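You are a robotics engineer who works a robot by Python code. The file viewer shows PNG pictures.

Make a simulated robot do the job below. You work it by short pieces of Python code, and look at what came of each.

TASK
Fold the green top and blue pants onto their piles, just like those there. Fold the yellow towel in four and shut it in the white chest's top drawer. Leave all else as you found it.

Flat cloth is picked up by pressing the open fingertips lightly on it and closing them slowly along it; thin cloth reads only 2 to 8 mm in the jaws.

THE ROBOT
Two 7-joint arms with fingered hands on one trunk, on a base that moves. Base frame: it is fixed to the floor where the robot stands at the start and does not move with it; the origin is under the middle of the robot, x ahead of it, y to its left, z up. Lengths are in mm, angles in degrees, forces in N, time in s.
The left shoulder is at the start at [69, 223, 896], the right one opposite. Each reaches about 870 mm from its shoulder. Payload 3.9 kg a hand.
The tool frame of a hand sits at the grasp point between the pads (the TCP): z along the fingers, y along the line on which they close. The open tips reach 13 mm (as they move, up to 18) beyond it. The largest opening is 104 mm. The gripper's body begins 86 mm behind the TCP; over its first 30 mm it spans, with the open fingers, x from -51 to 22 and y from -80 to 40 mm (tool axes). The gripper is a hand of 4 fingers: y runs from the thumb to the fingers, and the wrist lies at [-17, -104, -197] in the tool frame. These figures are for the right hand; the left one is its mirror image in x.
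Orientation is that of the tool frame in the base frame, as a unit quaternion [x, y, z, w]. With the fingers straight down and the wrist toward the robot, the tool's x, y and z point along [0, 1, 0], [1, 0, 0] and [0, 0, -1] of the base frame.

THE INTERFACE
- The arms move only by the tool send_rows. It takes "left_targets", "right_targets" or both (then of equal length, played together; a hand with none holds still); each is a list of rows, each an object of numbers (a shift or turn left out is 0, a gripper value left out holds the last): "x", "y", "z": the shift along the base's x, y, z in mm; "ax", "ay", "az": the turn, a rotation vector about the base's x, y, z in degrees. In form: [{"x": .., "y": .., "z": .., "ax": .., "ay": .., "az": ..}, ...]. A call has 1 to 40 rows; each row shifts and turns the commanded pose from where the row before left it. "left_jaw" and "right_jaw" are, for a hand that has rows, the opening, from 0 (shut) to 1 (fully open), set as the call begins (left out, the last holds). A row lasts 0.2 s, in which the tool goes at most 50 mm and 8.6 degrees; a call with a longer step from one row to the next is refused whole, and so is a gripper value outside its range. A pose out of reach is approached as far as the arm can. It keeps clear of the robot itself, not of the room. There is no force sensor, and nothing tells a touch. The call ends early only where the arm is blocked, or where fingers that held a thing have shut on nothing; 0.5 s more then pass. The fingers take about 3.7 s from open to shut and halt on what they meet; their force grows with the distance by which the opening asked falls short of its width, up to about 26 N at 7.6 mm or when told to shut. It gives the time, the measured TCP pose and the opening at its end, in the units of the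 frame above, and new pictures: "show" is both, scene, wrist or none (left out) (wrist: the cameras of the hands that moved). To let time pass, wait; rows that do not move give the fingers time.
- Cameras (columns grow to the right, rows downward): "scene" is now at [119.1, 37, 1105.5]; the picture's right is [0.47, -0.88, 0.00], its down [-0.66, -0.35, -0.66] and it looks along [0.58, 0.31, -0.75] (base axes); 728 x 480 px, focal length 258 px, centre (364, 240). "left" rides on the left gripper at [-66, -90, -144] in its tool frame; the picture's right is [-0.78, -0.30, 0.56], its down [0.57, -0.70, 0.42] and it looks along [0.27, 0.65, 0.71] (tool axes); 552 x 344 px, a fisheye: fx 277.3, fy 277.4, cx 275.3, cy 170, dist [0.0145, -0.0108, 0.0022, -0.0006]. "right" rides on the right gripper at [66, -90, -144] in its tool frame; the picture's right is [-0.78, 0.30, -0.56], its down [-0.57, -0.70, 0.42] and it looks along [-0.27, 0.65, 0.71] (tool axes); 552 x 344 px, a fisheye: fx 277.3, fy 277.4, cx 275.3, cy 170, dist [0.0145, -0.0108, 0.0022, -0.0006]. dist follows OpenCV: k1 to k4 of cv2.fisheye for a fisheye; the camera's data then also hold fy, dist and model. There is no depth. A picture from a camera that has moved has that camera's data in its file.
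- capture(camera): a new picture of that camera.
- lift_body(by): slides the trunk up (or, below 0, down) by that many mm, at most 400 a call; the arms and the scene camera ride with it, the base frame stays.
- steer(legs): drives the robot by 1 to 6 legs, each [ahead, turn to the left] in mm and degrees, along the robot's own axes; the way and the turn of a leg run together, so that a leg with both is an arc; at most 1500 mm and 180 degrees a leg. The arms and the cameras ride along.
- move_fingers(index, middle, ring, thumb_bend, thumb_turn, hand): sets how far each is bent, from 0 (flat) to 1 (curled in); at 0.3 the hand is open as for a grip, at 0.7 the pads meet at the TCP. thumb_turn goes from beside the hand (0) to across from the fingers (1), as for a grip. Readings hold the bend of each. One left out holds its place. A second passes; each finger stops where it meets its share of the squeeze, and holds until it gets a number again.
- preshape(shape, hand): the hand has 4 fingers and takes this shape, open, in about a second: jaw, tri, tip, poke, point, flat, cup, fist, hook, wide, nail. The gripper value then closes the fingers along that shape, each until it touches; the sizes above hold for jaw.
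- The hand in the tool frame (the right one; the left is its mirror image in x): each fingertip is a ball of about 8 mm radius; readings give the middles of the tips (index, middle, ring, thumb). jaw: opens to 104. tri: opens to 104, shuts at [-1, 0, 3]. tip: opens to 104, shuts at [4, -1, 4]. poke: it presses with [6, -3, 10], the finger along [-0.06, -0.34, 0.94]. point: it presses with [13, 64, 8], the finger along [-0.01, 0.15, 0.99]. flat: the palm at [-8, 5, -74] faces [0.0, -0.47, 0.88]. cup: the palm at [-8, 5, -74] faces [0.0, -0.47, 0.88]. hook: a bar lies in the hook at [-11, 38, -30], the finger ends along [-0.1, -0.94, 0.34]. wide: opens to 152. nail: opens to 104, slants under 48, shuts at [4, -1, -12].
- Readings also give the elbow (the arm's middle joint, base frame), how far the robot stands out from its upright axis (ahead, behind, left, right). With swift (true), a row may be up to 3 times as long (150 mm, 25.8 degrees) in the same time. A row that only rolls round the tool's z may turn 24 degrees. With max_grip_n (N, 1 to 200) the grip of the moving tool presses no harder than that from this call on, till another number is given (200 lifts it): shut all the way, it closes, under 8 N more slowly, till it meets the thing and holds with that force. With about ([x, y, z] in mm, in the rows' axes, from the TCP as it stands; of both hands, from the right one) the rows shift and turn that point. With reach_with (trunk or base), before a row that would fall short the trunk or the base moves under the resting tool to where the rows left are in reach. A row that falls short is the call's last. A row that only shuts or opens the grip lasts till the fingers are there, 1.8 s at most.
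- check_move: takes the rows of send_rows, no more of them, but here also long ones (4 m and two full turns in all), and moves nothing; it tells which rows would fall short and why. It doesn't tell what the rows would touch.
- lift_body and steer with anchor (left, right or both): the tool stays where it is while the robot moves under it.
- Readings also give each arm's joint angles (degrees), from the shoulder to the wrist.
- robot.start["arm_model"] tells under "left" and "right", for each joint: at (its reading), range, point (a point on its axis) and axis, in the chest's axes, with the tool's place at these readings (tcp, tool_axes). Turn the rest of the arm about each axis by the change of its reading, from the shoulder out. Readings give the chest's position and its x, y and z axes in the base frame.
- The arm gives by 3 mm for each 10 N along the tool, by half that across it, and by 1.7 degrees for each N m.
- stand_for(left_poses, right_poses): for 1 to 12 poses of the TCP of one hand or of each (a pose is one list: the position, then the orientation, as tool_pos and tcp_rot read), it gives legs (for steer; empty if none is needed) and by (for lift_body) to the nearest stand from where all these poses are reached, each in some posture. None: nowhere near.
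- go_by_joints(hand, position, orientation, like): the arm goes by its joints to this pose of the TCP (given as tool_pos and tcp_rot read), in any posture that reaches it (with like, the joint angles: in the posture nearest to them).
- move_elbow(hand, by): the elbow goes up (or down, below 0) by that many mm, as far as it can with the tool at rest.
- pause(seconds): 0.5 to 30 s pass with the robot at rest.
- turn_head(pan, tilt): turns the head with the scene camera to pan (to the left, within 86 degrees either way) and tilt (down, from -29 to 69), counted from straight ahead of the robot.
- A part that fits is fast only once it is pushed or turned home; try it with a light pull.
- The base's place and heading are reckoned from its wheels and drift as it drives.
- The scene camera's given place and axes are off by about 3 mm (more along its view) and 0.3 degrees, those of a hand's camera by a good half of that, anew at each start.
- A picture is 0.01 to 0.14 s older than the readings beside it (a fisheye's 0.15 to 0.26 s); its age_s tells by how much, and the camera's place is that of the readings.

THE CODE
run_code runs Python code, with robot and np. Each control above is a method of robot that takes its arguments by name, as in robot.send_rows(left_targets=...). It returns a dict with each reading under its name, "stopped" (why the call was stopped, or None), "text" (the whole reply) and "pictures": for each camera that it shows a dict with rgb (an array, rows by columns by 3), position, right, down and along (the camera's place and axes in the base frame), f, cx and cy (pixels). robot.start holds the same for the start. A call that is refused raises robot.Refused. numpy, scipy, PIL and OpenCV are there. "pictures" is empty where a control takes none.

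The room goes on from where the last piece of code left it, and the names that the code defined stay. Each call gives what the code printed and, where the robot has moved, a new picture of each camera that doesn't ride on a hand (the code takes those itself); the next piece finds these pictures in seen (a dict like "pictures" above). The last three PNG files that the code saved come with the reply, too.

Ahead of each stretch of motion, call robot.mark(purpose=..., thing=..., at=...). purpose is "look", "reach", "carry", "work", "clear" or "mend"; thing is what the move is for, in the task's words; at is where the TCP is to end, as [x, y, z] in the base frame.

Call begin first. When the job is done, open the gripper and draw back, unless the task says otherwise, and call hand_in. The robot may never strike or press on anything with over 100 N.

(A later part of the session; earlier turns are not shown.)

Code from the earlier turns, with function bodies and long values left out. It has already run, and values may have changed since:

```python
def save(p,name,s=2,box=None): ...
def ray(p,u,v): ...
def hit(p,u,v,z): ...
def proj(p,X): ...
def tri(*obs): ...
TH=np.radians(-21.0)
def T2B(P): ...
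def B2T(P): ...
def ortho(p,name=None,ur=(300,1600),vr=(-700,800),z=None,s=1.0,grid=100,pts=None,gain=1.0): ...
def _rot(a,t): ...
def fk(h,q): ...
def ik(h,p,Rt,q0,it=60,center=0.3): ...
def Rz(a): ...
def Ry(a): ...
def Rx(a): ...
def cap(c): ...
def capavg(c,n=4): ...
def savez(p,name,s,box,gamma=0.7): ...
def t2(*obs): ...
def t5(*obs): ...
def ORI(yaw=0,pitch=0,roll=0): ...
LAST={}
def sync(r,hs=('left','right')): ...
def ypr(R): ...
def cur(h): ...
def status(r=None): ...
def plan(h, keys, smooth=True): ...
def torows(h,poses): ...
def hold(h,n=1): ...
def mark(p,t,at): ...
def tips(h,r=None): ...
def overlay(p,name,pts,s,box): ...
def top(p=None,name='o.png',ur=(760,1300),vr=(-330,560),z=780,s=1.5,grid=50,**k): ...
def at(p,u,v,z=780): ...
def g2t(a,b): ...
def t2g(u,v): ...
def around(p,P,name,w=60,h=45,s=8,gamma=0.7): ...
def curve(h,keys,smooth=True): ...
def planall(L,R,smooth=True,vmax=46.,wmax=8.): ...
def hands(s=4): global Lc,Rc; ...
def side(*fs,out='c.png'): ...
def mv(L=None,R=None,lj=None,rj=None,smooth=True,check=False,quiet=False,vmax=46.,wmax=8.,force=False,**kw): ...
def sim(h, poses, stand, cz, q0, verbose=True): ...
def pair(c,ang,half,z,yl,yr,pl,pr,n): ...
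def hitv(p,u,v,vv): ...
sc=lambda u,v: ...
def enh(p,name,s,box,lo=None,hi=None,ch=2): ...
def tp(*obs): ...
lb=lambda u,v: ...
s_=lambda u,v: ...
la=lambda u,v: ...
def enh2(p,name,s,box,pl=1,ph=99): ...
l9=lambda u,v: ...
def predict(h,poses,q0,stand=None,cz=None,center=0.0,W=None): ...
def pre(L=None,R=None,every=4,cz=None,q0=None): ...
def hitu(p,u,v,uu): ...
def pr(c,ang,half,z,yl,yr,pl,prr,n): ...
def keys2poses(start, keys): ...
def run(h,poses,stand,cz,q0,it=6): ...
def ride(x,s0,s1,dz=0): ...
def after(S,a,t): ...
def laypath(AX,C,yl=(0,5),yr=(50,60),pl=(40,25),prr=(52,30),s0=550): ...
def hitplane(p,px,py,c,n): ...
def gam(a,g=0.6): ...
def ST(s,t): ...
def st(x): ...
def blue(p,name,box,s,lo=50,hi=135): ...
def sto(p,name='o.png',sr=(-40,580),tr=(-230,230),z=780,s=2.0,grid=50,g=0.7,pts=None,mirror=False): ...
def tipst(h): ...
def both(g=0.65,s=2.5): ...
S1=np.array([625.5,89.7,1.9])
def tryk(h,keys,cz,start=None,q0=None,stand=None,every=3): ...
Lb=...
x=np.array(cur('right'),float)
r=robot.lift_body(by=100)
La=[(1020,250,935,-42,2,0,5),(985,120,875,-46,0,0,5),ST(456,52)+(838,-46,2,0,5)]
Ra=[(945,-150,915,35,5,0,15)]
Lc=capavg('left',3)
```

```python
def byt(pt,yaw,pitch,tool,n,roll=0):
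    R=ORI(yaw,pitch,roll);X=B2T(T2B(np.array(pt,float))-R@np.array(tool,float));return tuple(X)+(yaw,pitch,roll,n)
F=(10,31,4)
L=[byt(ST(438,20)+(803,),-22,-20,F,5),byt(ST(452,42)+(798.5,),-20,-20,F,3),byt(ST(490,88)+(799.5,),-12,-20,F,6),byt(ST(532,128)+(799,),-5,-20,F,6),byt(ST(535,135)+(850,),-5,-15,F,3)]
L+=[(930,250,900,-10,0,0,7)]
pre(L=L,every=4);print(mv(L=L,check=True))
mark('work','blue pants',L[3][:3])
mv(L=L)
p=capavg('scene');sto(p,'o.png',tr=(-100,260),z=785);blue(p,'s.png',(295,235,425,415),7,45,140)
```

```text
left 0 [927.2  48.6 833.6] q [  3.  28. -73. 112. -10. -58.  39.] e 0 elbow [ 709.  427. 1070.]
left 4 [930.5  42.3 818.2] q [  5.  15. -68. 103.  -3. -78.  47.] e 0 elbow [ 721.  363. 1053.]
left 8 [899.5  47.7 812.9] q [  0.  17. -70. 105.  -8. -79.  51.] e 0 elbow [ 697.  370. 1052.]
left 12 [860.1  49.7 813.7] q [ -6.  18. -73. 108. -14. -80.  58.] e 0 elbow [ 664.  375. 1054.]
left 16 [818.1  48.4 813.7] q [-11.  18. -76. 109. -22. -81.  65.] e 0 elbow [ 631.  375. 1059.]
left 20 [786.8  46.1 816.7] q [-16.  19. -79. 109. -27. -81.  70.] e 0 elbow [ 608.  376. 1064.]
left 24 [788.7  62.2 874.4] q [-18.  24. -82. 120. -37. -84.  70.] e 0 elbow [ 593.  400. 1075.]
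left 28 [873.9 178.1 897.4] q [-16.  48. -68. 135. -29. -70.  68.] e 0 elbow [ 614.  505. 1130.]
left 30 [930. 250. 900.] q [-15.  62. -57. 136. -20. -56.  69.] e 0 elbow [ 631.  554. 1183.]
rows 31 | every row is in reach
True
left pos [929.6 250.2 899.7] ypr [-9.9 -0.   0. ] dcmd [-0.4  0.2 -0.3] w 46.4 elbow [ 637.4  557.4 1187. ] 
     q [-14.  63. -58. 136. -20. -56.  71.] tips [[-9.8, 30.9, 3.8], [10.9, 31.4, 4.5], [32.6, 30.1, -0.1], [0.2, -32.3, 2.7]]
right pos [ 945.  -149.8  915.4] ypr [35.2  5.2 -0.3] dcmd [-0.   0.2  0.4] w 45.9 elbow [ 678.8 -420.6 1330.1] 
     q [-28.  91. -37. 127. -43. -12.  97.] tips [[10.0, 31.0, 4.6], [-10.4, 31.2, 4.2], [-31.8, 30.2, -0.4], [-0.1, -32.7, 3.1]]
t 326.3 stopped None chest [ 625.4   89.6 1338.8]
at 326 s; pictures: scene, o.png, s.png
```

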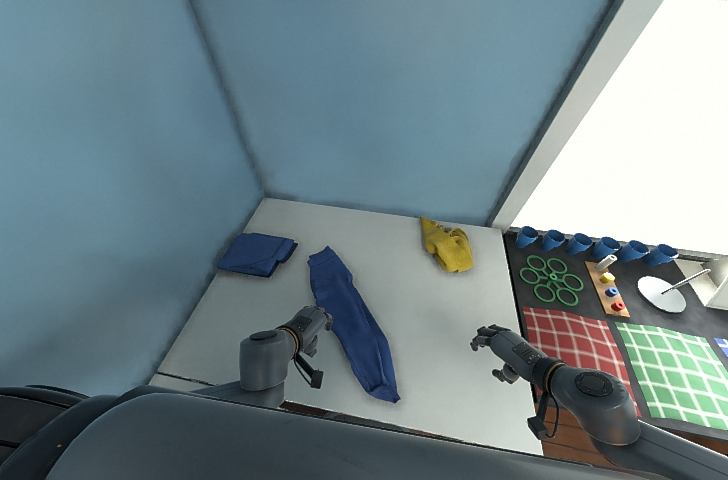

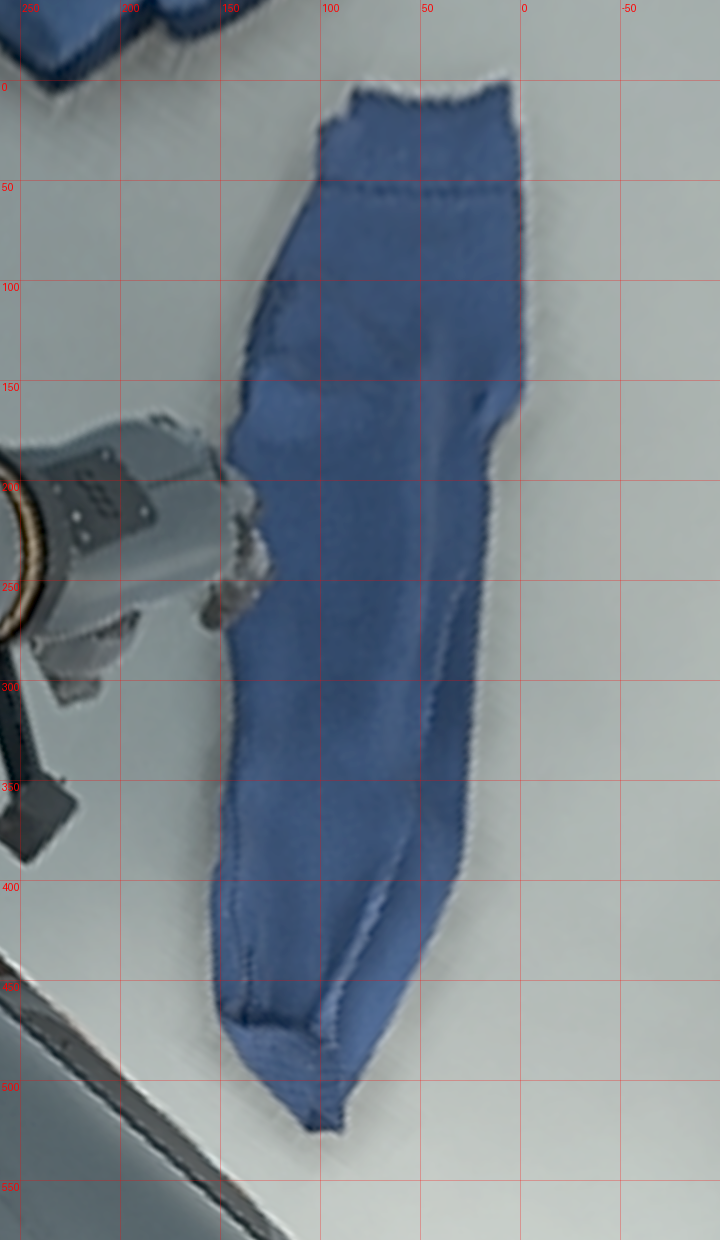

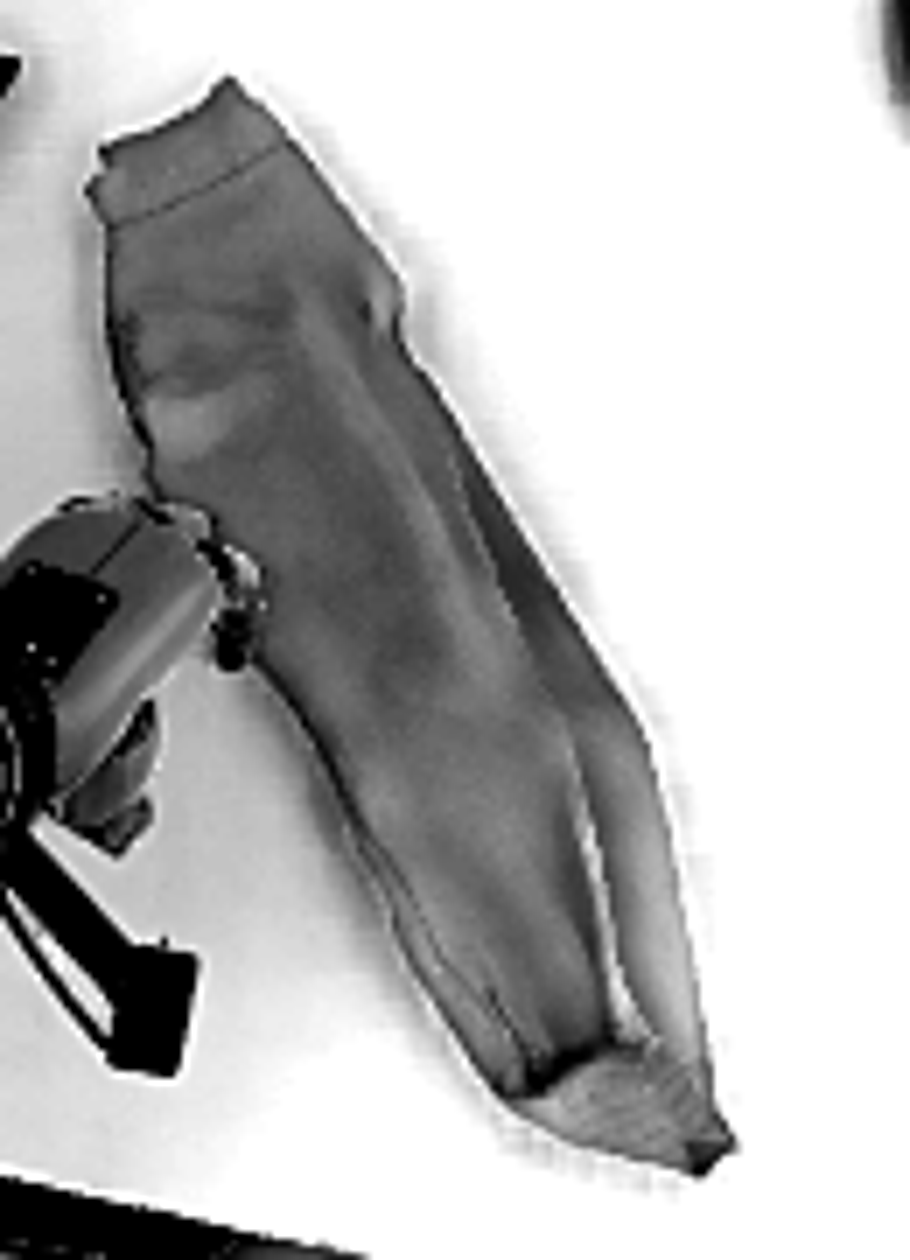

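```python
R=[(890,-30,875,25,3,0,6),ST(492,113)+(840,18,2,0,6)]
pre(R=R,every=4)
mark('reach','blue pants',R[-1][:3])
mv(R=R)
Lc=capavg('left',3);Rc=capavg('right',3);both()
sto(Rc,'r.png',sr=(400,580),tr=(20,220),s=4,pts=tipst('right'),z=790,grid=25)
```

```text
right 0 [ 934.3 -128.6  908. ] q [-20.  90. -48. 130. -39. -19.  93.] e 0 elbow [ 687. -421. 1317.]
right 4 [897.4 -48.5 881.3] q [-13.  72. -66. 132. -35. -42.  79.] e 0 elbow [ 675. -397. 1224.]
right 8 [870.9  22.6 856.9] q [-13.  53. -74. 126. -39. -55.  75.] e 0 elbow [ 657. -344. 1145.]
right 11 [856.6  70.5 840. ] q [-13.  41. -77. 118. -43. -61.  76.] e 0 elbow [ 647. -298. 1107.]
left pos [929.7 250.3 899.8] ypr [-9.9 -0.   0. ] dcmd [-0.3  0.3 -0.2] w 46.4 elbow [ 637.6  557.6 1186. ] 
     q [-14.  63. -58. 136. -20. -56.  71.] tips [[-9.8, 30.9, 3.8], [10.9, 31.4, 4.5], [32.6, 30.1, -0.1], [0.2, -32.3, 2.7]]
right pos [856.9  70.8 840.5] ypr [18.   2.1 -0.4] dcmd [0.3 0.3 0.5] w 45.9 elbow [ 635.1 -292.8 1106. ] 
     q [-16.  40. -75. 118. -44. -60.  74.] tips [[10.0, 31.0, 4.6], [-10.4, 31.2, 4.2], [-31.8, 30.2, -0.4], [-0.1, -32.7, 3.1]]
t 329.2 stopped None chest [ 625.6   89.7 1338.5]
at 329 s; pictures: scene, h.png, r.png
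```

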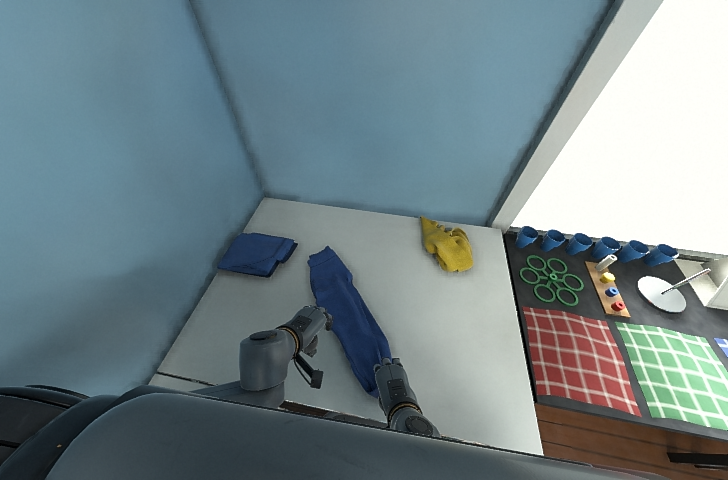

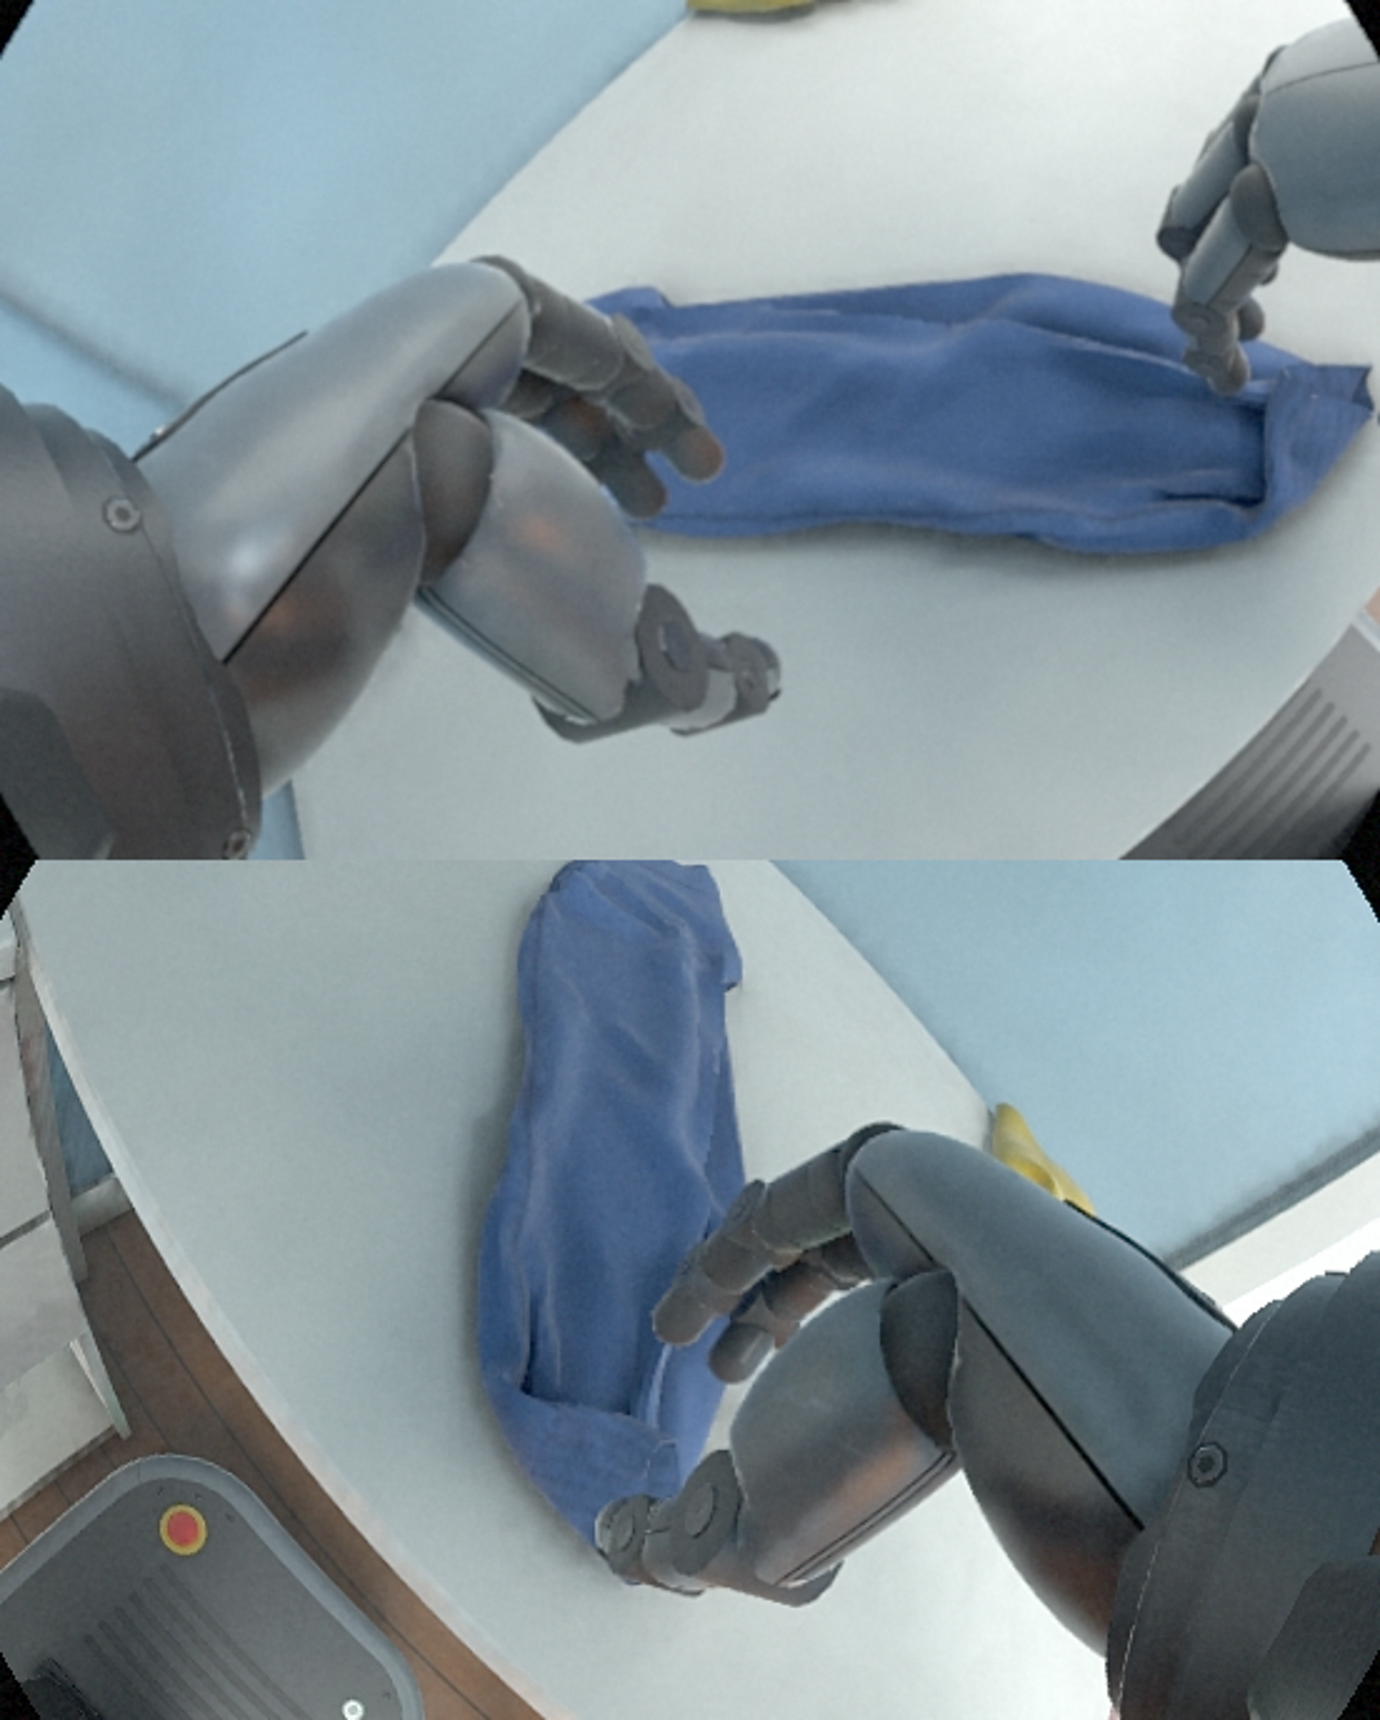

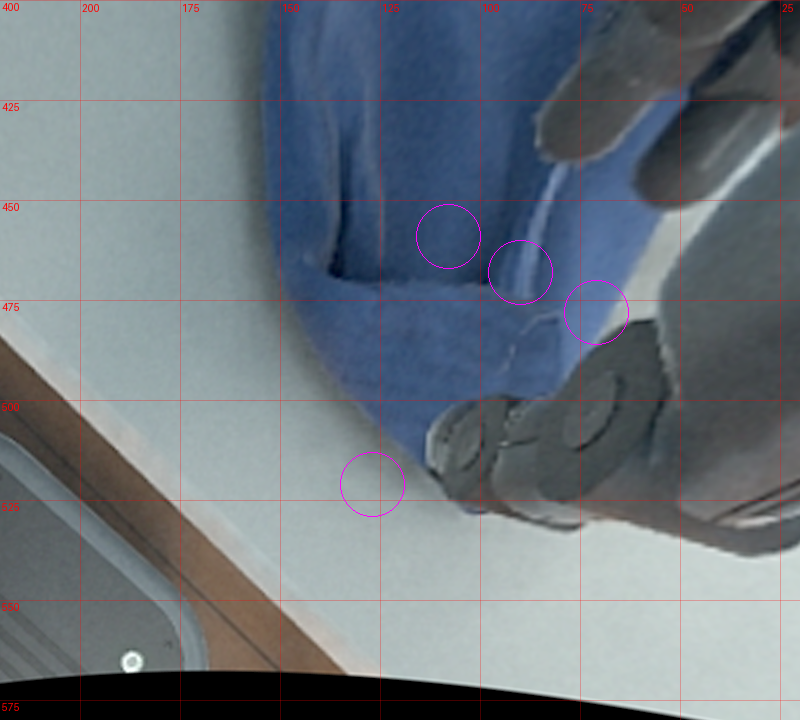

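```python
p=capavg('scene',10)
ortho(p,'o.png',ur=(1080,1340),vr=(400,720),z=808,s=4,grid=20,gain=1.8)
blue(p,'s.png',(208,222,308,286),13,25,110)
```

```text
at 329 s; pictures: o.png, s.png
```

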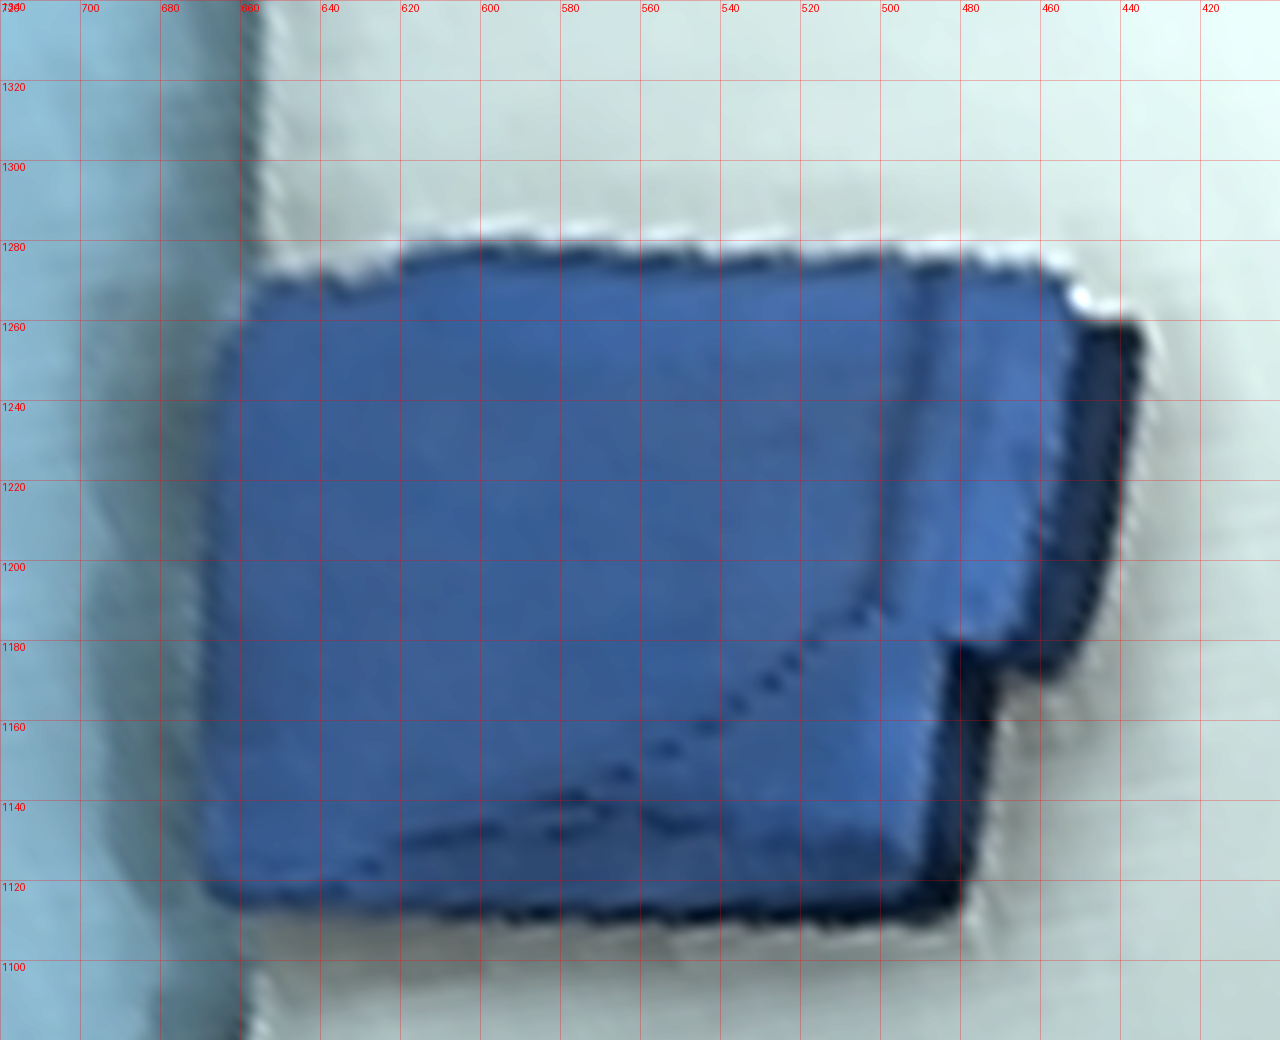

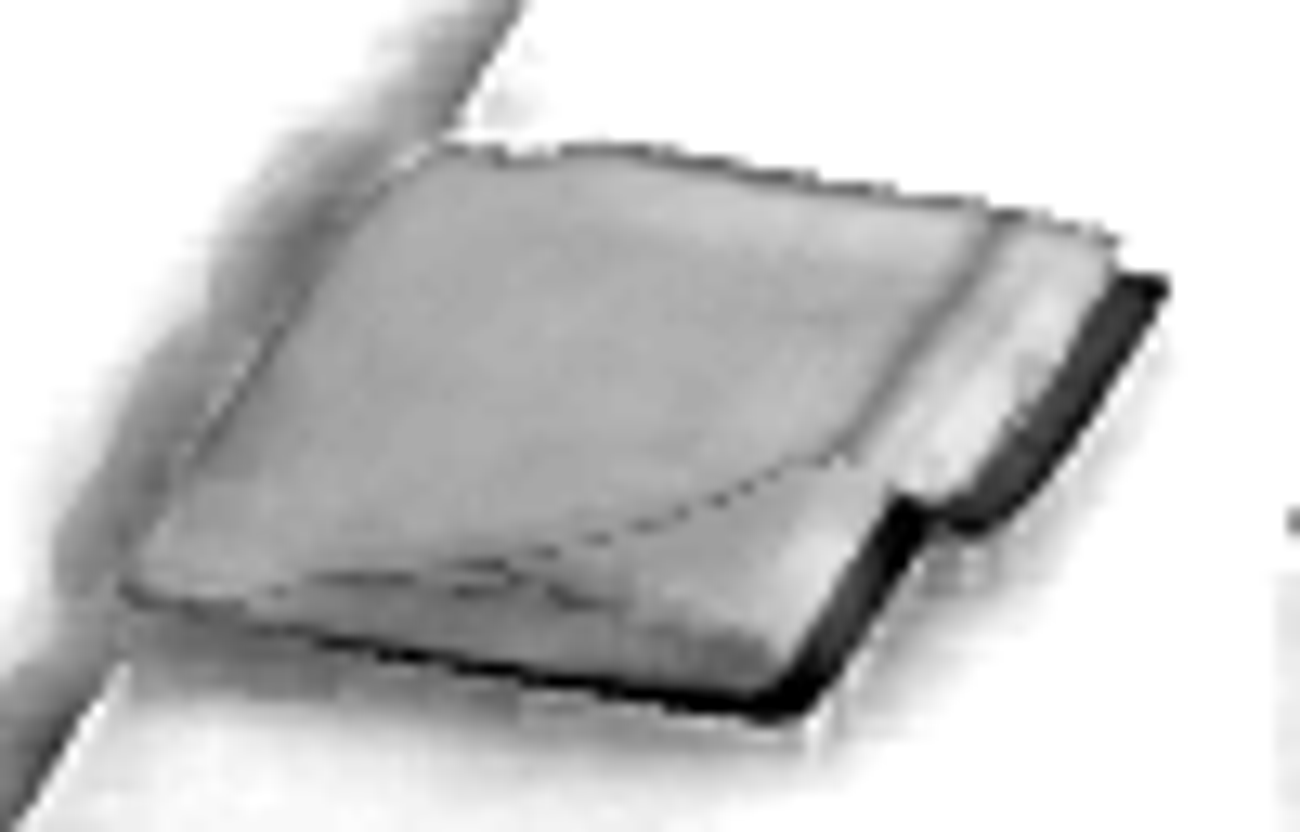

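```python
R=[ST(499,120)+(805,30,2,0,3),ST(499,120)+(791,30,2,0,3)]
mv(R=R,rj=0.5)
mv(R=[ST(480,115)+(791,30,2,0,8),ST(480,115)+(791,30,2,0,5)],rj=0,smooth=False)
mark('work','blue pants',ST(330,110)+(820,))
mv(R=[ST(468,115)+(832,33,0,0,4)])
Lc=capavg('left',3);Rc=capavg('right',3);both()
```

```text
left pos [929.6 250.2 899.7] ypr [-9.9 -0.   0. ] dcmd [-0.4  0.2 -0.3] w 46.4 elbow [ 637.6  557.6 1186. ] 
     q [-14.  63. -58. 136. -20. -56.  71.] tips [[-9.8, 30.9, 3.8], [10.9, 31.4, 4.5], [32.6, 30.1, -0.1], [0.2, -32.3, 2.7]]
right pos [847.7  71.4 795.4] ypr [30.1  2.9 -0.4] dcmd [1.  0.7 4.4] w 50.9 elbow [ 657.  -304.8 1109. ] 
     q [-11.  42. -77. 111. -44. -48.  74.] tips [[9.9, 32.5, 3.6], [-10.6, 32.9, 2.7], [-31.9, 33.7, -0.1], [0.0, -33.8, 3.4]]
t 330.8 stopped None chest [ 625.    89.6 1338. ]
left pos [929.6 250.6 899.8] ypr [-9.9 -0.   0. ] dcmd [-0.4  0.6 -0.2] w 46.4 elbow [ 637.1  558.4 1186.1] 
     q [-14.  63. -58. 136. -20. -56.  71.] tips [[-9.8, 30.9, 3.8], [10.9, 31.4, 4.5], [32.6, 30.1, -0.1], [0.2, -32.3, 2.7]]
right pos [864.8  82.3 795.5] ypr [30.1  2.7 -0.3] dcmd [1.  2.  4.5] w 0.0 elbow [ 667.2 -295.4 1101.1] 
     q [ -9.  40. -77. 110. -40. -48.  71.] tips [[7.1, 5.4, 5.2], [-11.3, 10.0, 1.8], [-29.6, 2.8, 0.8], [-0.6, -11.0, 3.2]]
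t 333.5 stopped None chest [ 625.2   90.1 1337.9]
left pos [929.9 250.5 900. ] ypr [-9.9 -0.   0. ] dcmd [-0.1  0.5 -0. ] w 46.4 elbow [ 637.1  558.4 1186.1] 
     q [-14.  63. -58. 136. -20. -56.  71.] tips [[-9.8, 30.9, 3.8], [10.9, 31.4, 4.5], [32.6, 30.1, -0.1], [0.2, -32.3, 2.7]]
right pos [872.4  88.4 832.8] ypr [33.2  0.1 -0.3] dcmd [-0.1 -0.2  0.8] w 0.0 elbow [ 687.8 -301.7 1104. ] 
     q [ -5.  42. -78. 119. -30. -55.  62.] tips [[7.1, 5.4, 5.2], [-11.3, 10.0, 1.8], [-29.1, 0.5, 0.8], [-2.8, -8.9, 1.8]]
t 335.1 stopped None chest [ 625.7   90.1 1338.3]
at 335 s; pictures: scene, h.png
```

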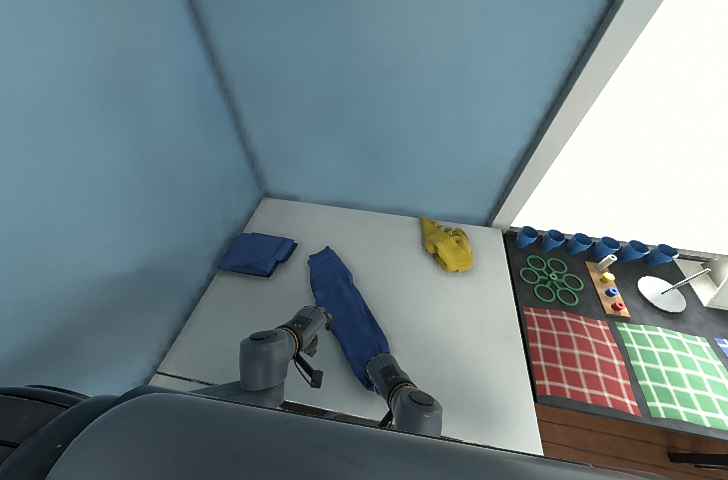

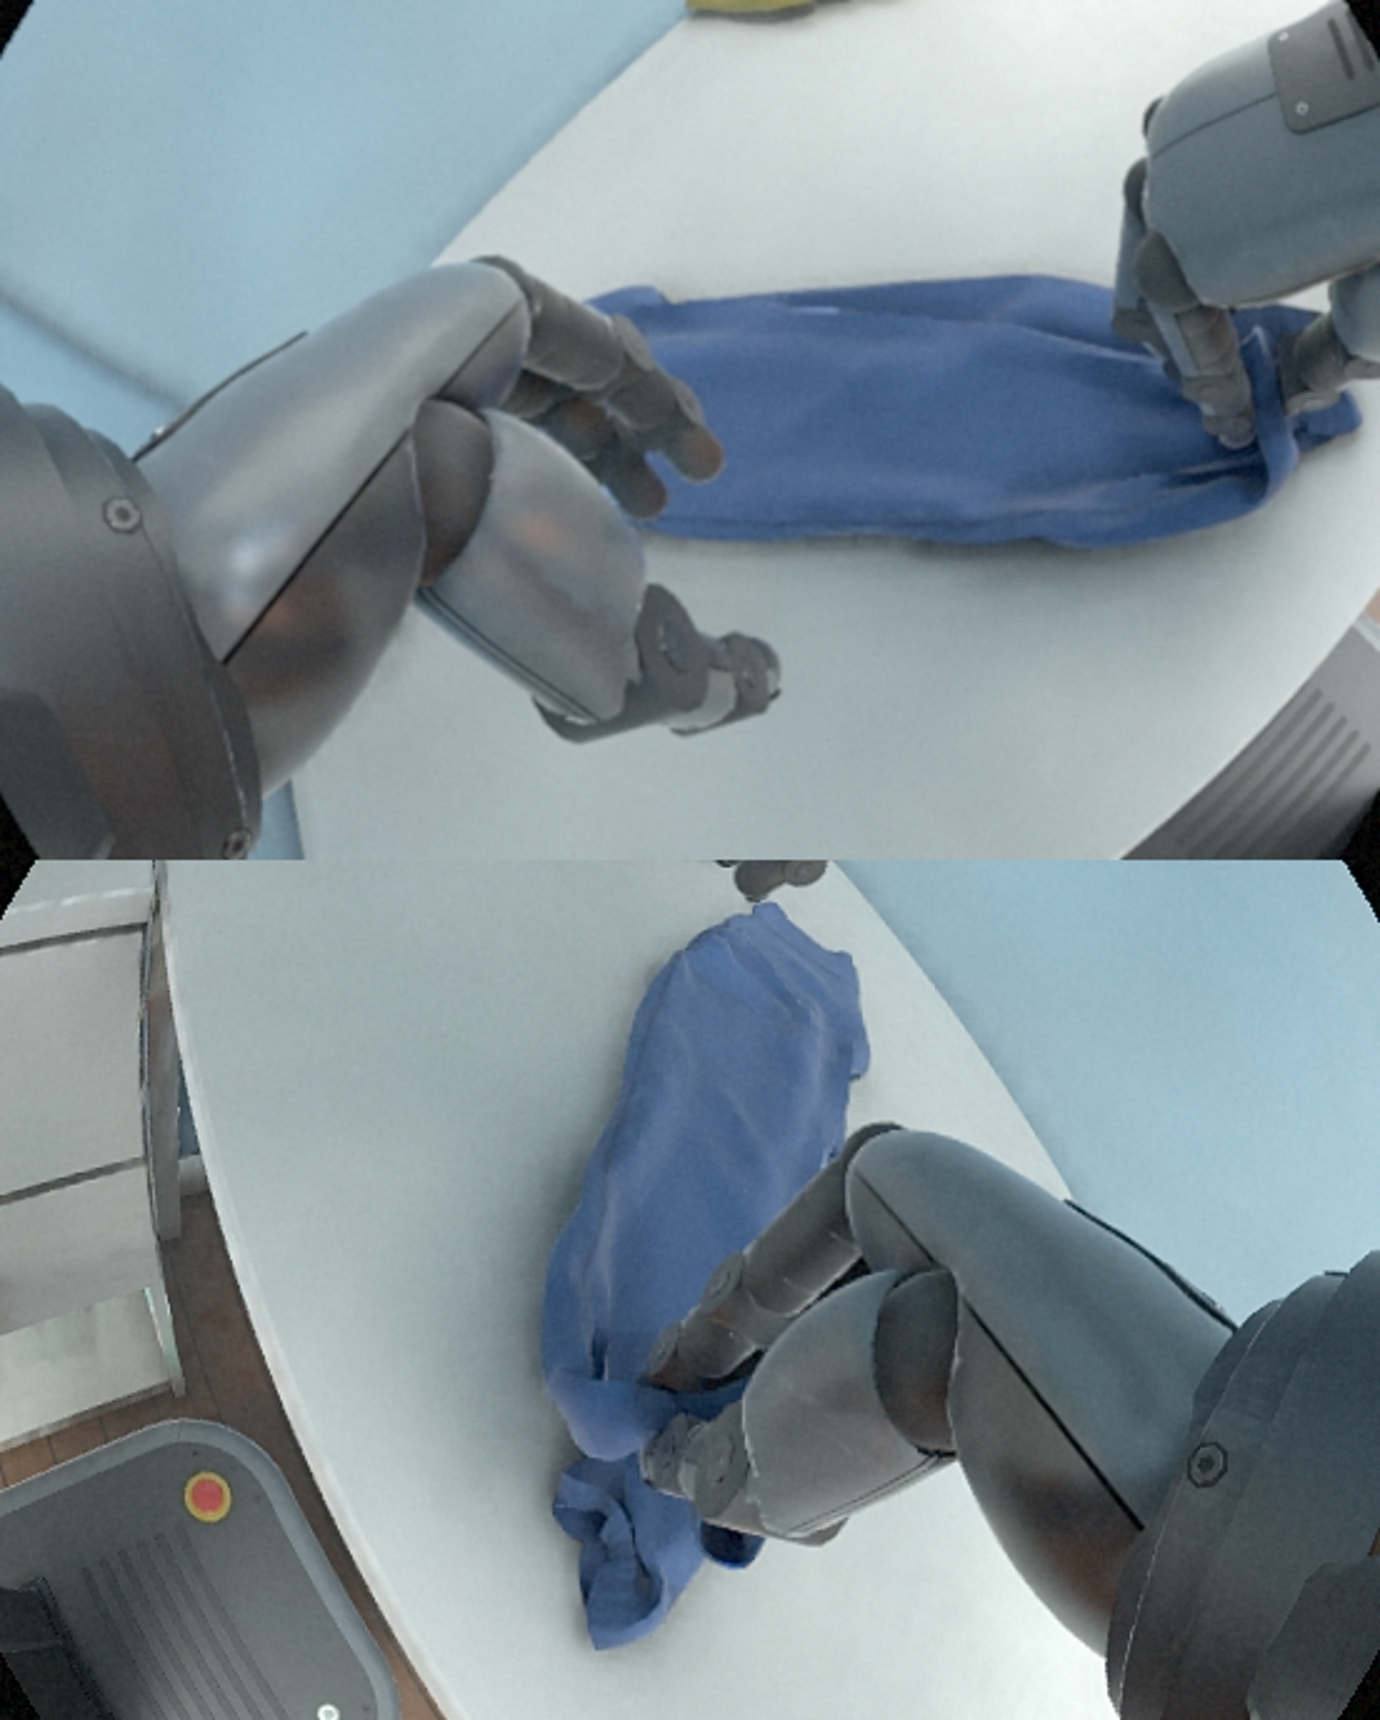

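```python
R=[ST(435,114)+(865,38,-5,0,3),ST(390,112)+(872,42,-12,0,3),ST(345,110)+(850,44,-20,0,3),ST(316,108)+(818,44,-25,0,4)]
L=[(1040,350,930,10,2,0,6),(1130,400,930,25,4,0,7)]
pre(L=L,R=R,every=4)
mv(L=L,R=R)
p=capavg('scene');sto(p,'o.png',tr=(-100,260),z=785);Lc=capavg('left',3);Rc=capavg('right',3);both()
```

```text
left 0 [950.5 270.6 907.3] q [-13.  64. -54. 136. -17. -56.  73.] e 0 elbow [ 643.  563. 1193.]
left 4 [1024.2  338.5  928.8] q [ -9.  66. -44. 132.  -4. -60.  78.] e 0 elbow [ 666.  572. 1203.]
left 8 [1083.   378.1  930. ] q [ -2.  62. -41. 124.   1. -63.  80.] e 0 elbow [ 694.  562. 1186.]
left 12 [1130.  400.  930.] q [  5.  57. -40. 116.   3. -67.  81.] e 0 elbow [ 724.  548. 1168.]
left 12 [1130.  400.  930.] q [  5.  57. -40. 116.   3. -67.  81.] e 0 elbow [ 724.  548. 1168.]
right 0 [879.6  95.2 846.5] q [ -3.  41. -78. 121. -24. -58.  58.] e 0 elbow [ 701. -299. 1102.]
right 4 [919.  130.3 871. ] q [ 10.  33. -76. 121.  -2. -71.  45.] e 0 elbow [ 768. -259. 1085.]
right 8 [964.4 170.5 850. ] q [ 22.  20. -73. 105.  16. -77.  38.] e 0 elbow [ 829. -189. 1081.]
right 12 [986.7 189.2 818. ] q [ 27.  12. -73.  90.  22. -76.  36.] e 0 elbow [ 850. -148. 1085.]
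right 12 [986.7 189.2 818. ] q [ 27.  12. -73.  90.  22. -76.  36.] e 0 elbow [ 850. -148. 1085.]
left pos [1130.9  400.1  930.1] ypr [24.9  4.1 -0.1] dcmd [0.9 0.1 0.1] w 46.4 elbow [ 723.6  547.8 1168.1] 
     q [  5.  57. -40. 116.   3. -67.  81.] tips [[-9.8, 30.9, 3.8], [10.9, 31.4, 4.5], [32.6, 30.1, -0.1], [0.2, -32.3, 2.7]]
right pos [987.2 189.9 818.1] ypr [ 43.9 -25.1  -0.3] dcmd [0.5 0.7 0.1] w 0.0 elbow [ 847.6 -146.  1084.1] 
     q [ 26.  12. -72.  90.  21. -76.  35.] tips [[7.1, 5.4, 5.2], [-10.7, 9.0, 2.2], [-29.1, 0.5, 0.8], [-3.7, -9.7, 2.6]]
t 338.7 stopped None chest [ 625.7   90.2 1338.5]
at 339 s; pictures: scene, o.png, h.png
```

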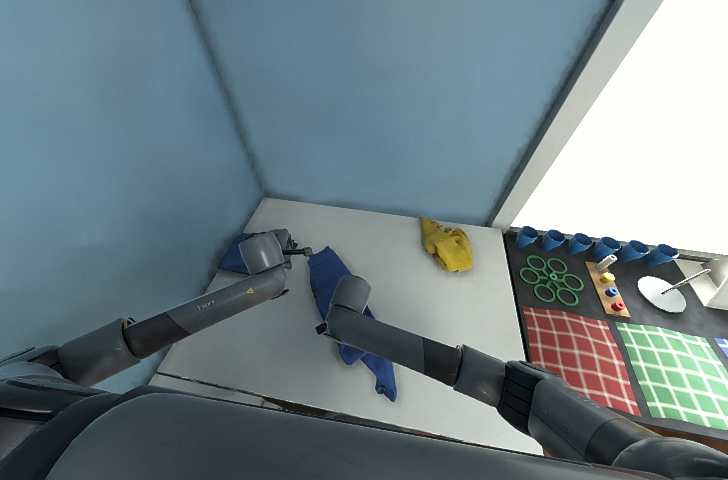

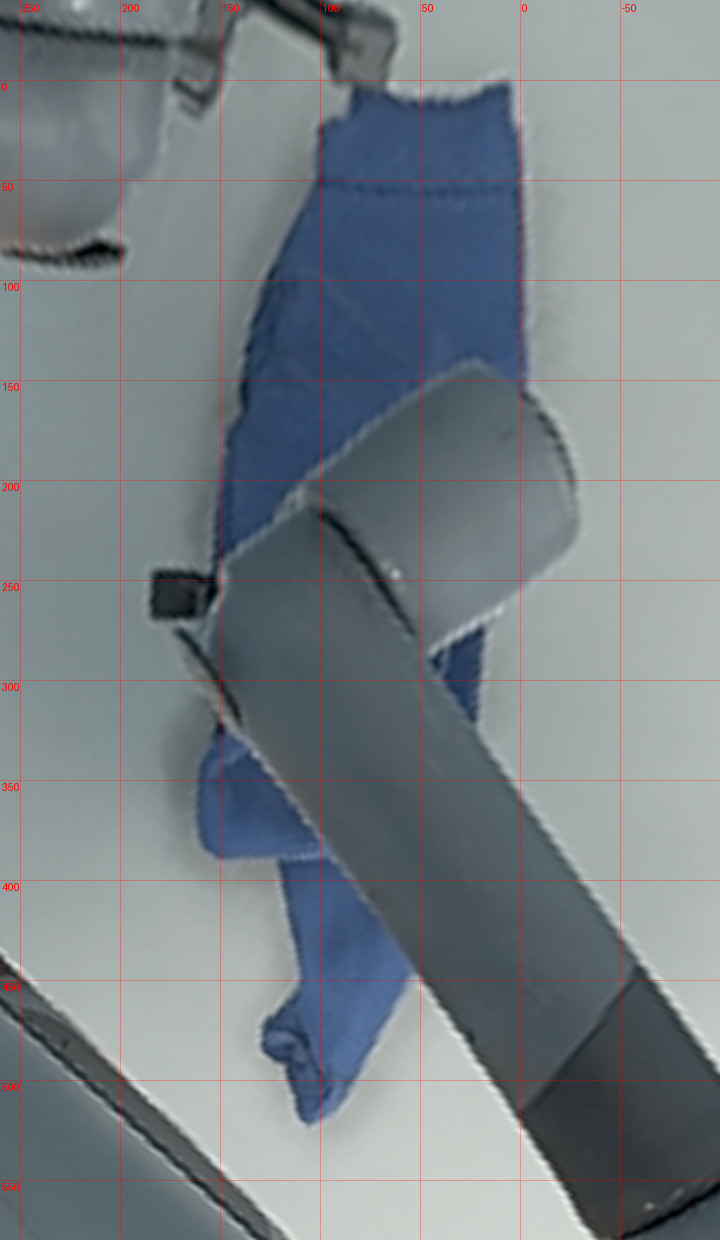

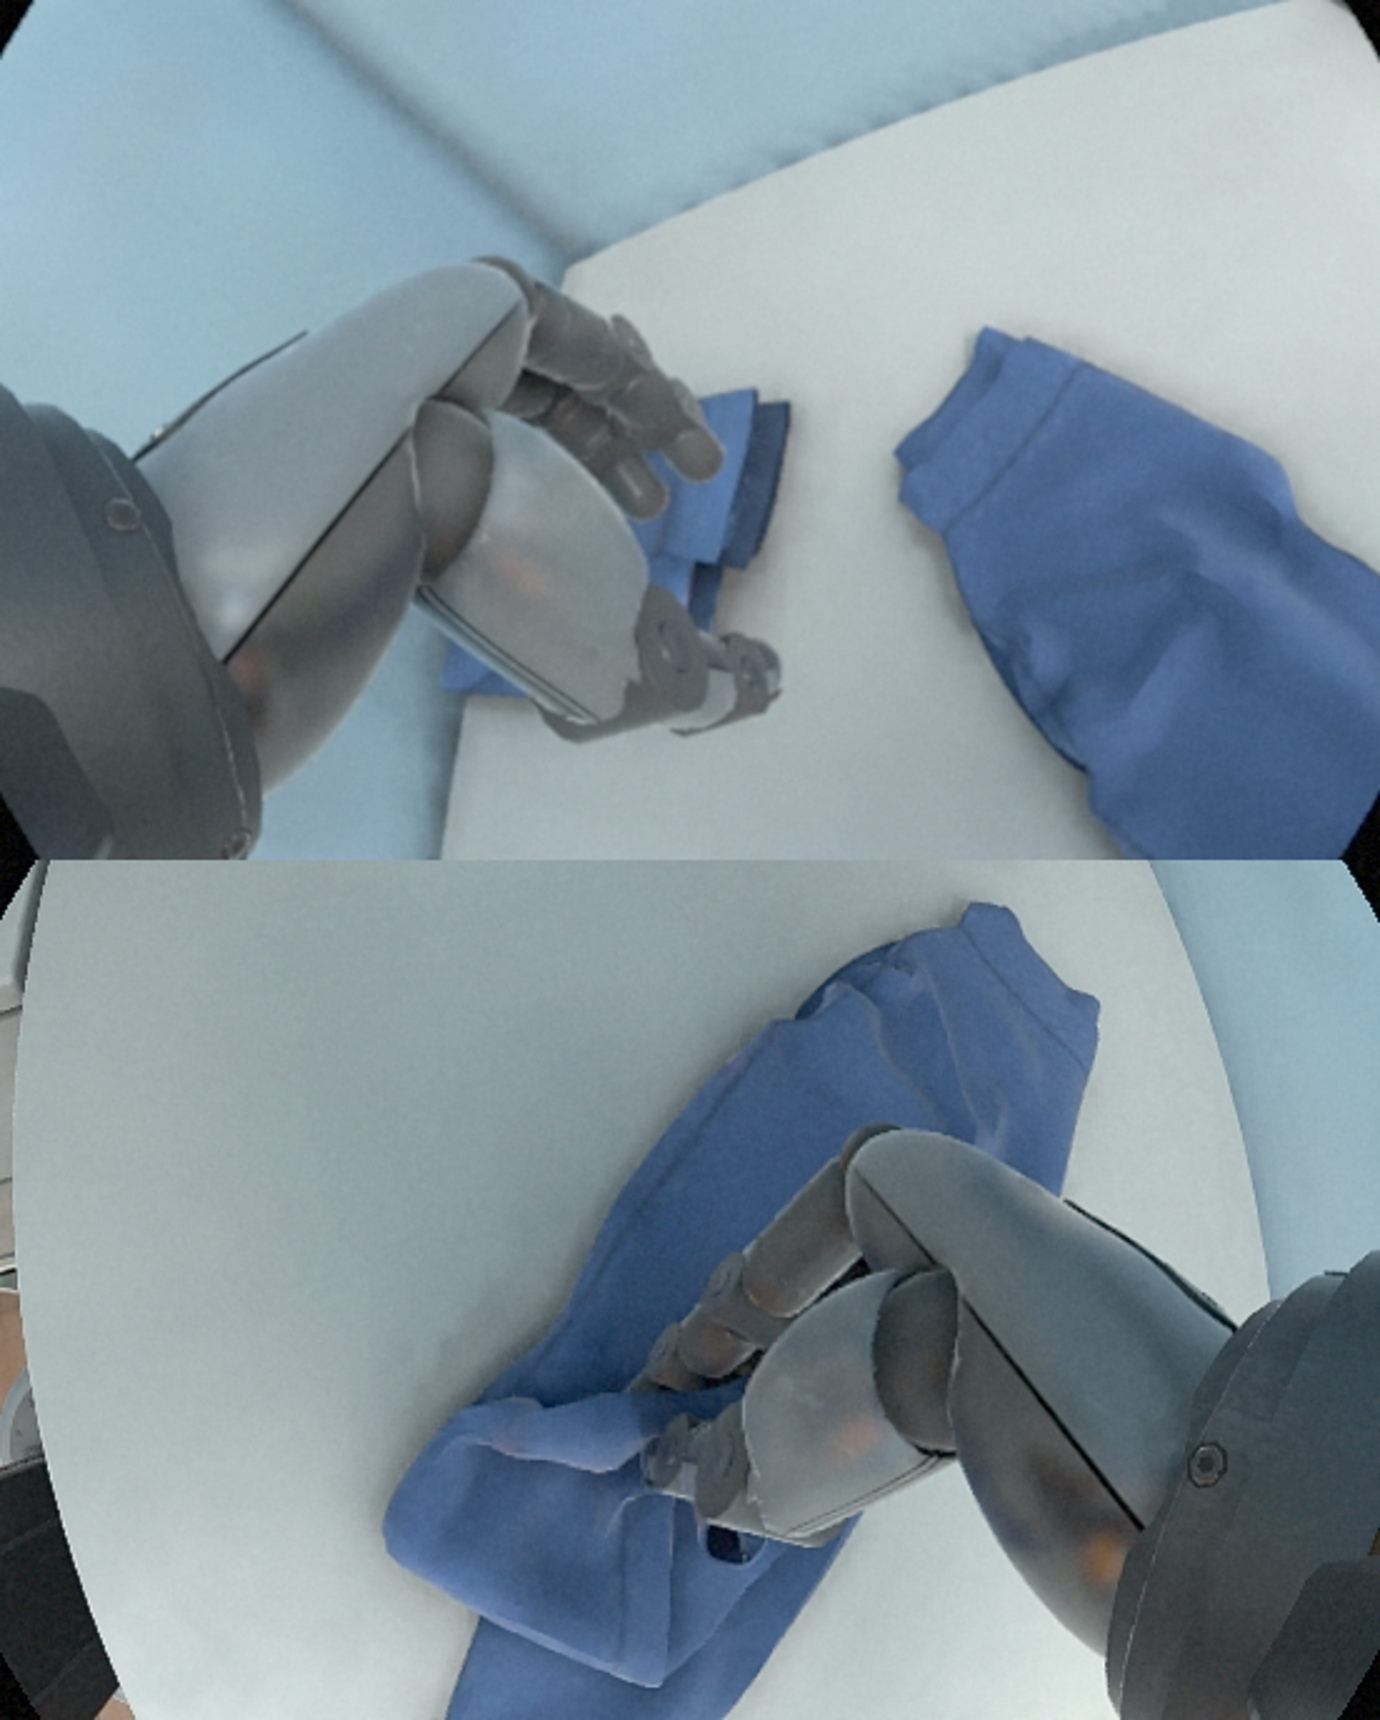

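```python
mark('work','blue pants',ST(250,108)+(815,))
R=[ST(312,108)+(815,44,-15,0,4),ST(298,108)+(814,44,-3,0,4),ST(245,108)+(814,44,0,0,5)]
mv(R=R,rj=0.4,quiet=True)
mark('reach','blue pants',ST(490,105)+(838,))
R=[ST(243,108)+(850,44,0,0,2),ST(330,108)+(885,35,0,0,4),ST(450,106)+(865,18,2,0,5),ST(491,108)+(838,12,2,0,4)]
mv(R=R,rj=0.5)
p=capavg('scene');sto(p,'o.png',tr=(-100,260),z=785);Lc=capavg('left',3);Rc=capavg('right',3);both()
sto(Rc,'r.png',sr=(360,580),tr=(0,200),s=4,pts=tipst('right'),z=787,grid=25)
```

```text
left pos [1130.6  400.1  930.2] ypr [24.9  4.1 -0.1] dcmd [0.6 0.1 0.2] w 46.4 elbow [ 723.8  547.8 1166.9] 
     q [  5.  57. -40. 116.   3. -67.  81.] tips [[-9.8, 30.9, 3.8], [10.9, 31.4, 4.5], [32.6, 30.1, -0.1], [0.2, -32.3, 2.7]]
right pos [860.6  67.6 838. ] ypr [12.2  2.3 -0.3] dcmd [-0.2  0.   0. ] w 50.2 elbow [ 642.3 -289.1 1100.9] 
     q [-14.  39. -76. 117. -45. -65.  80.] tips [[9.8, 33.9, 3.8], [-11.2, 34.3, 4.3], [-31.8, 33.7, 0.3], [-0.3, -34.9, 2.4]]
t 345.8 stopped None chest [ 625.4   90.3 1337.9]
at 346 s; pictures: scene, o.png, h.png, r.png
```

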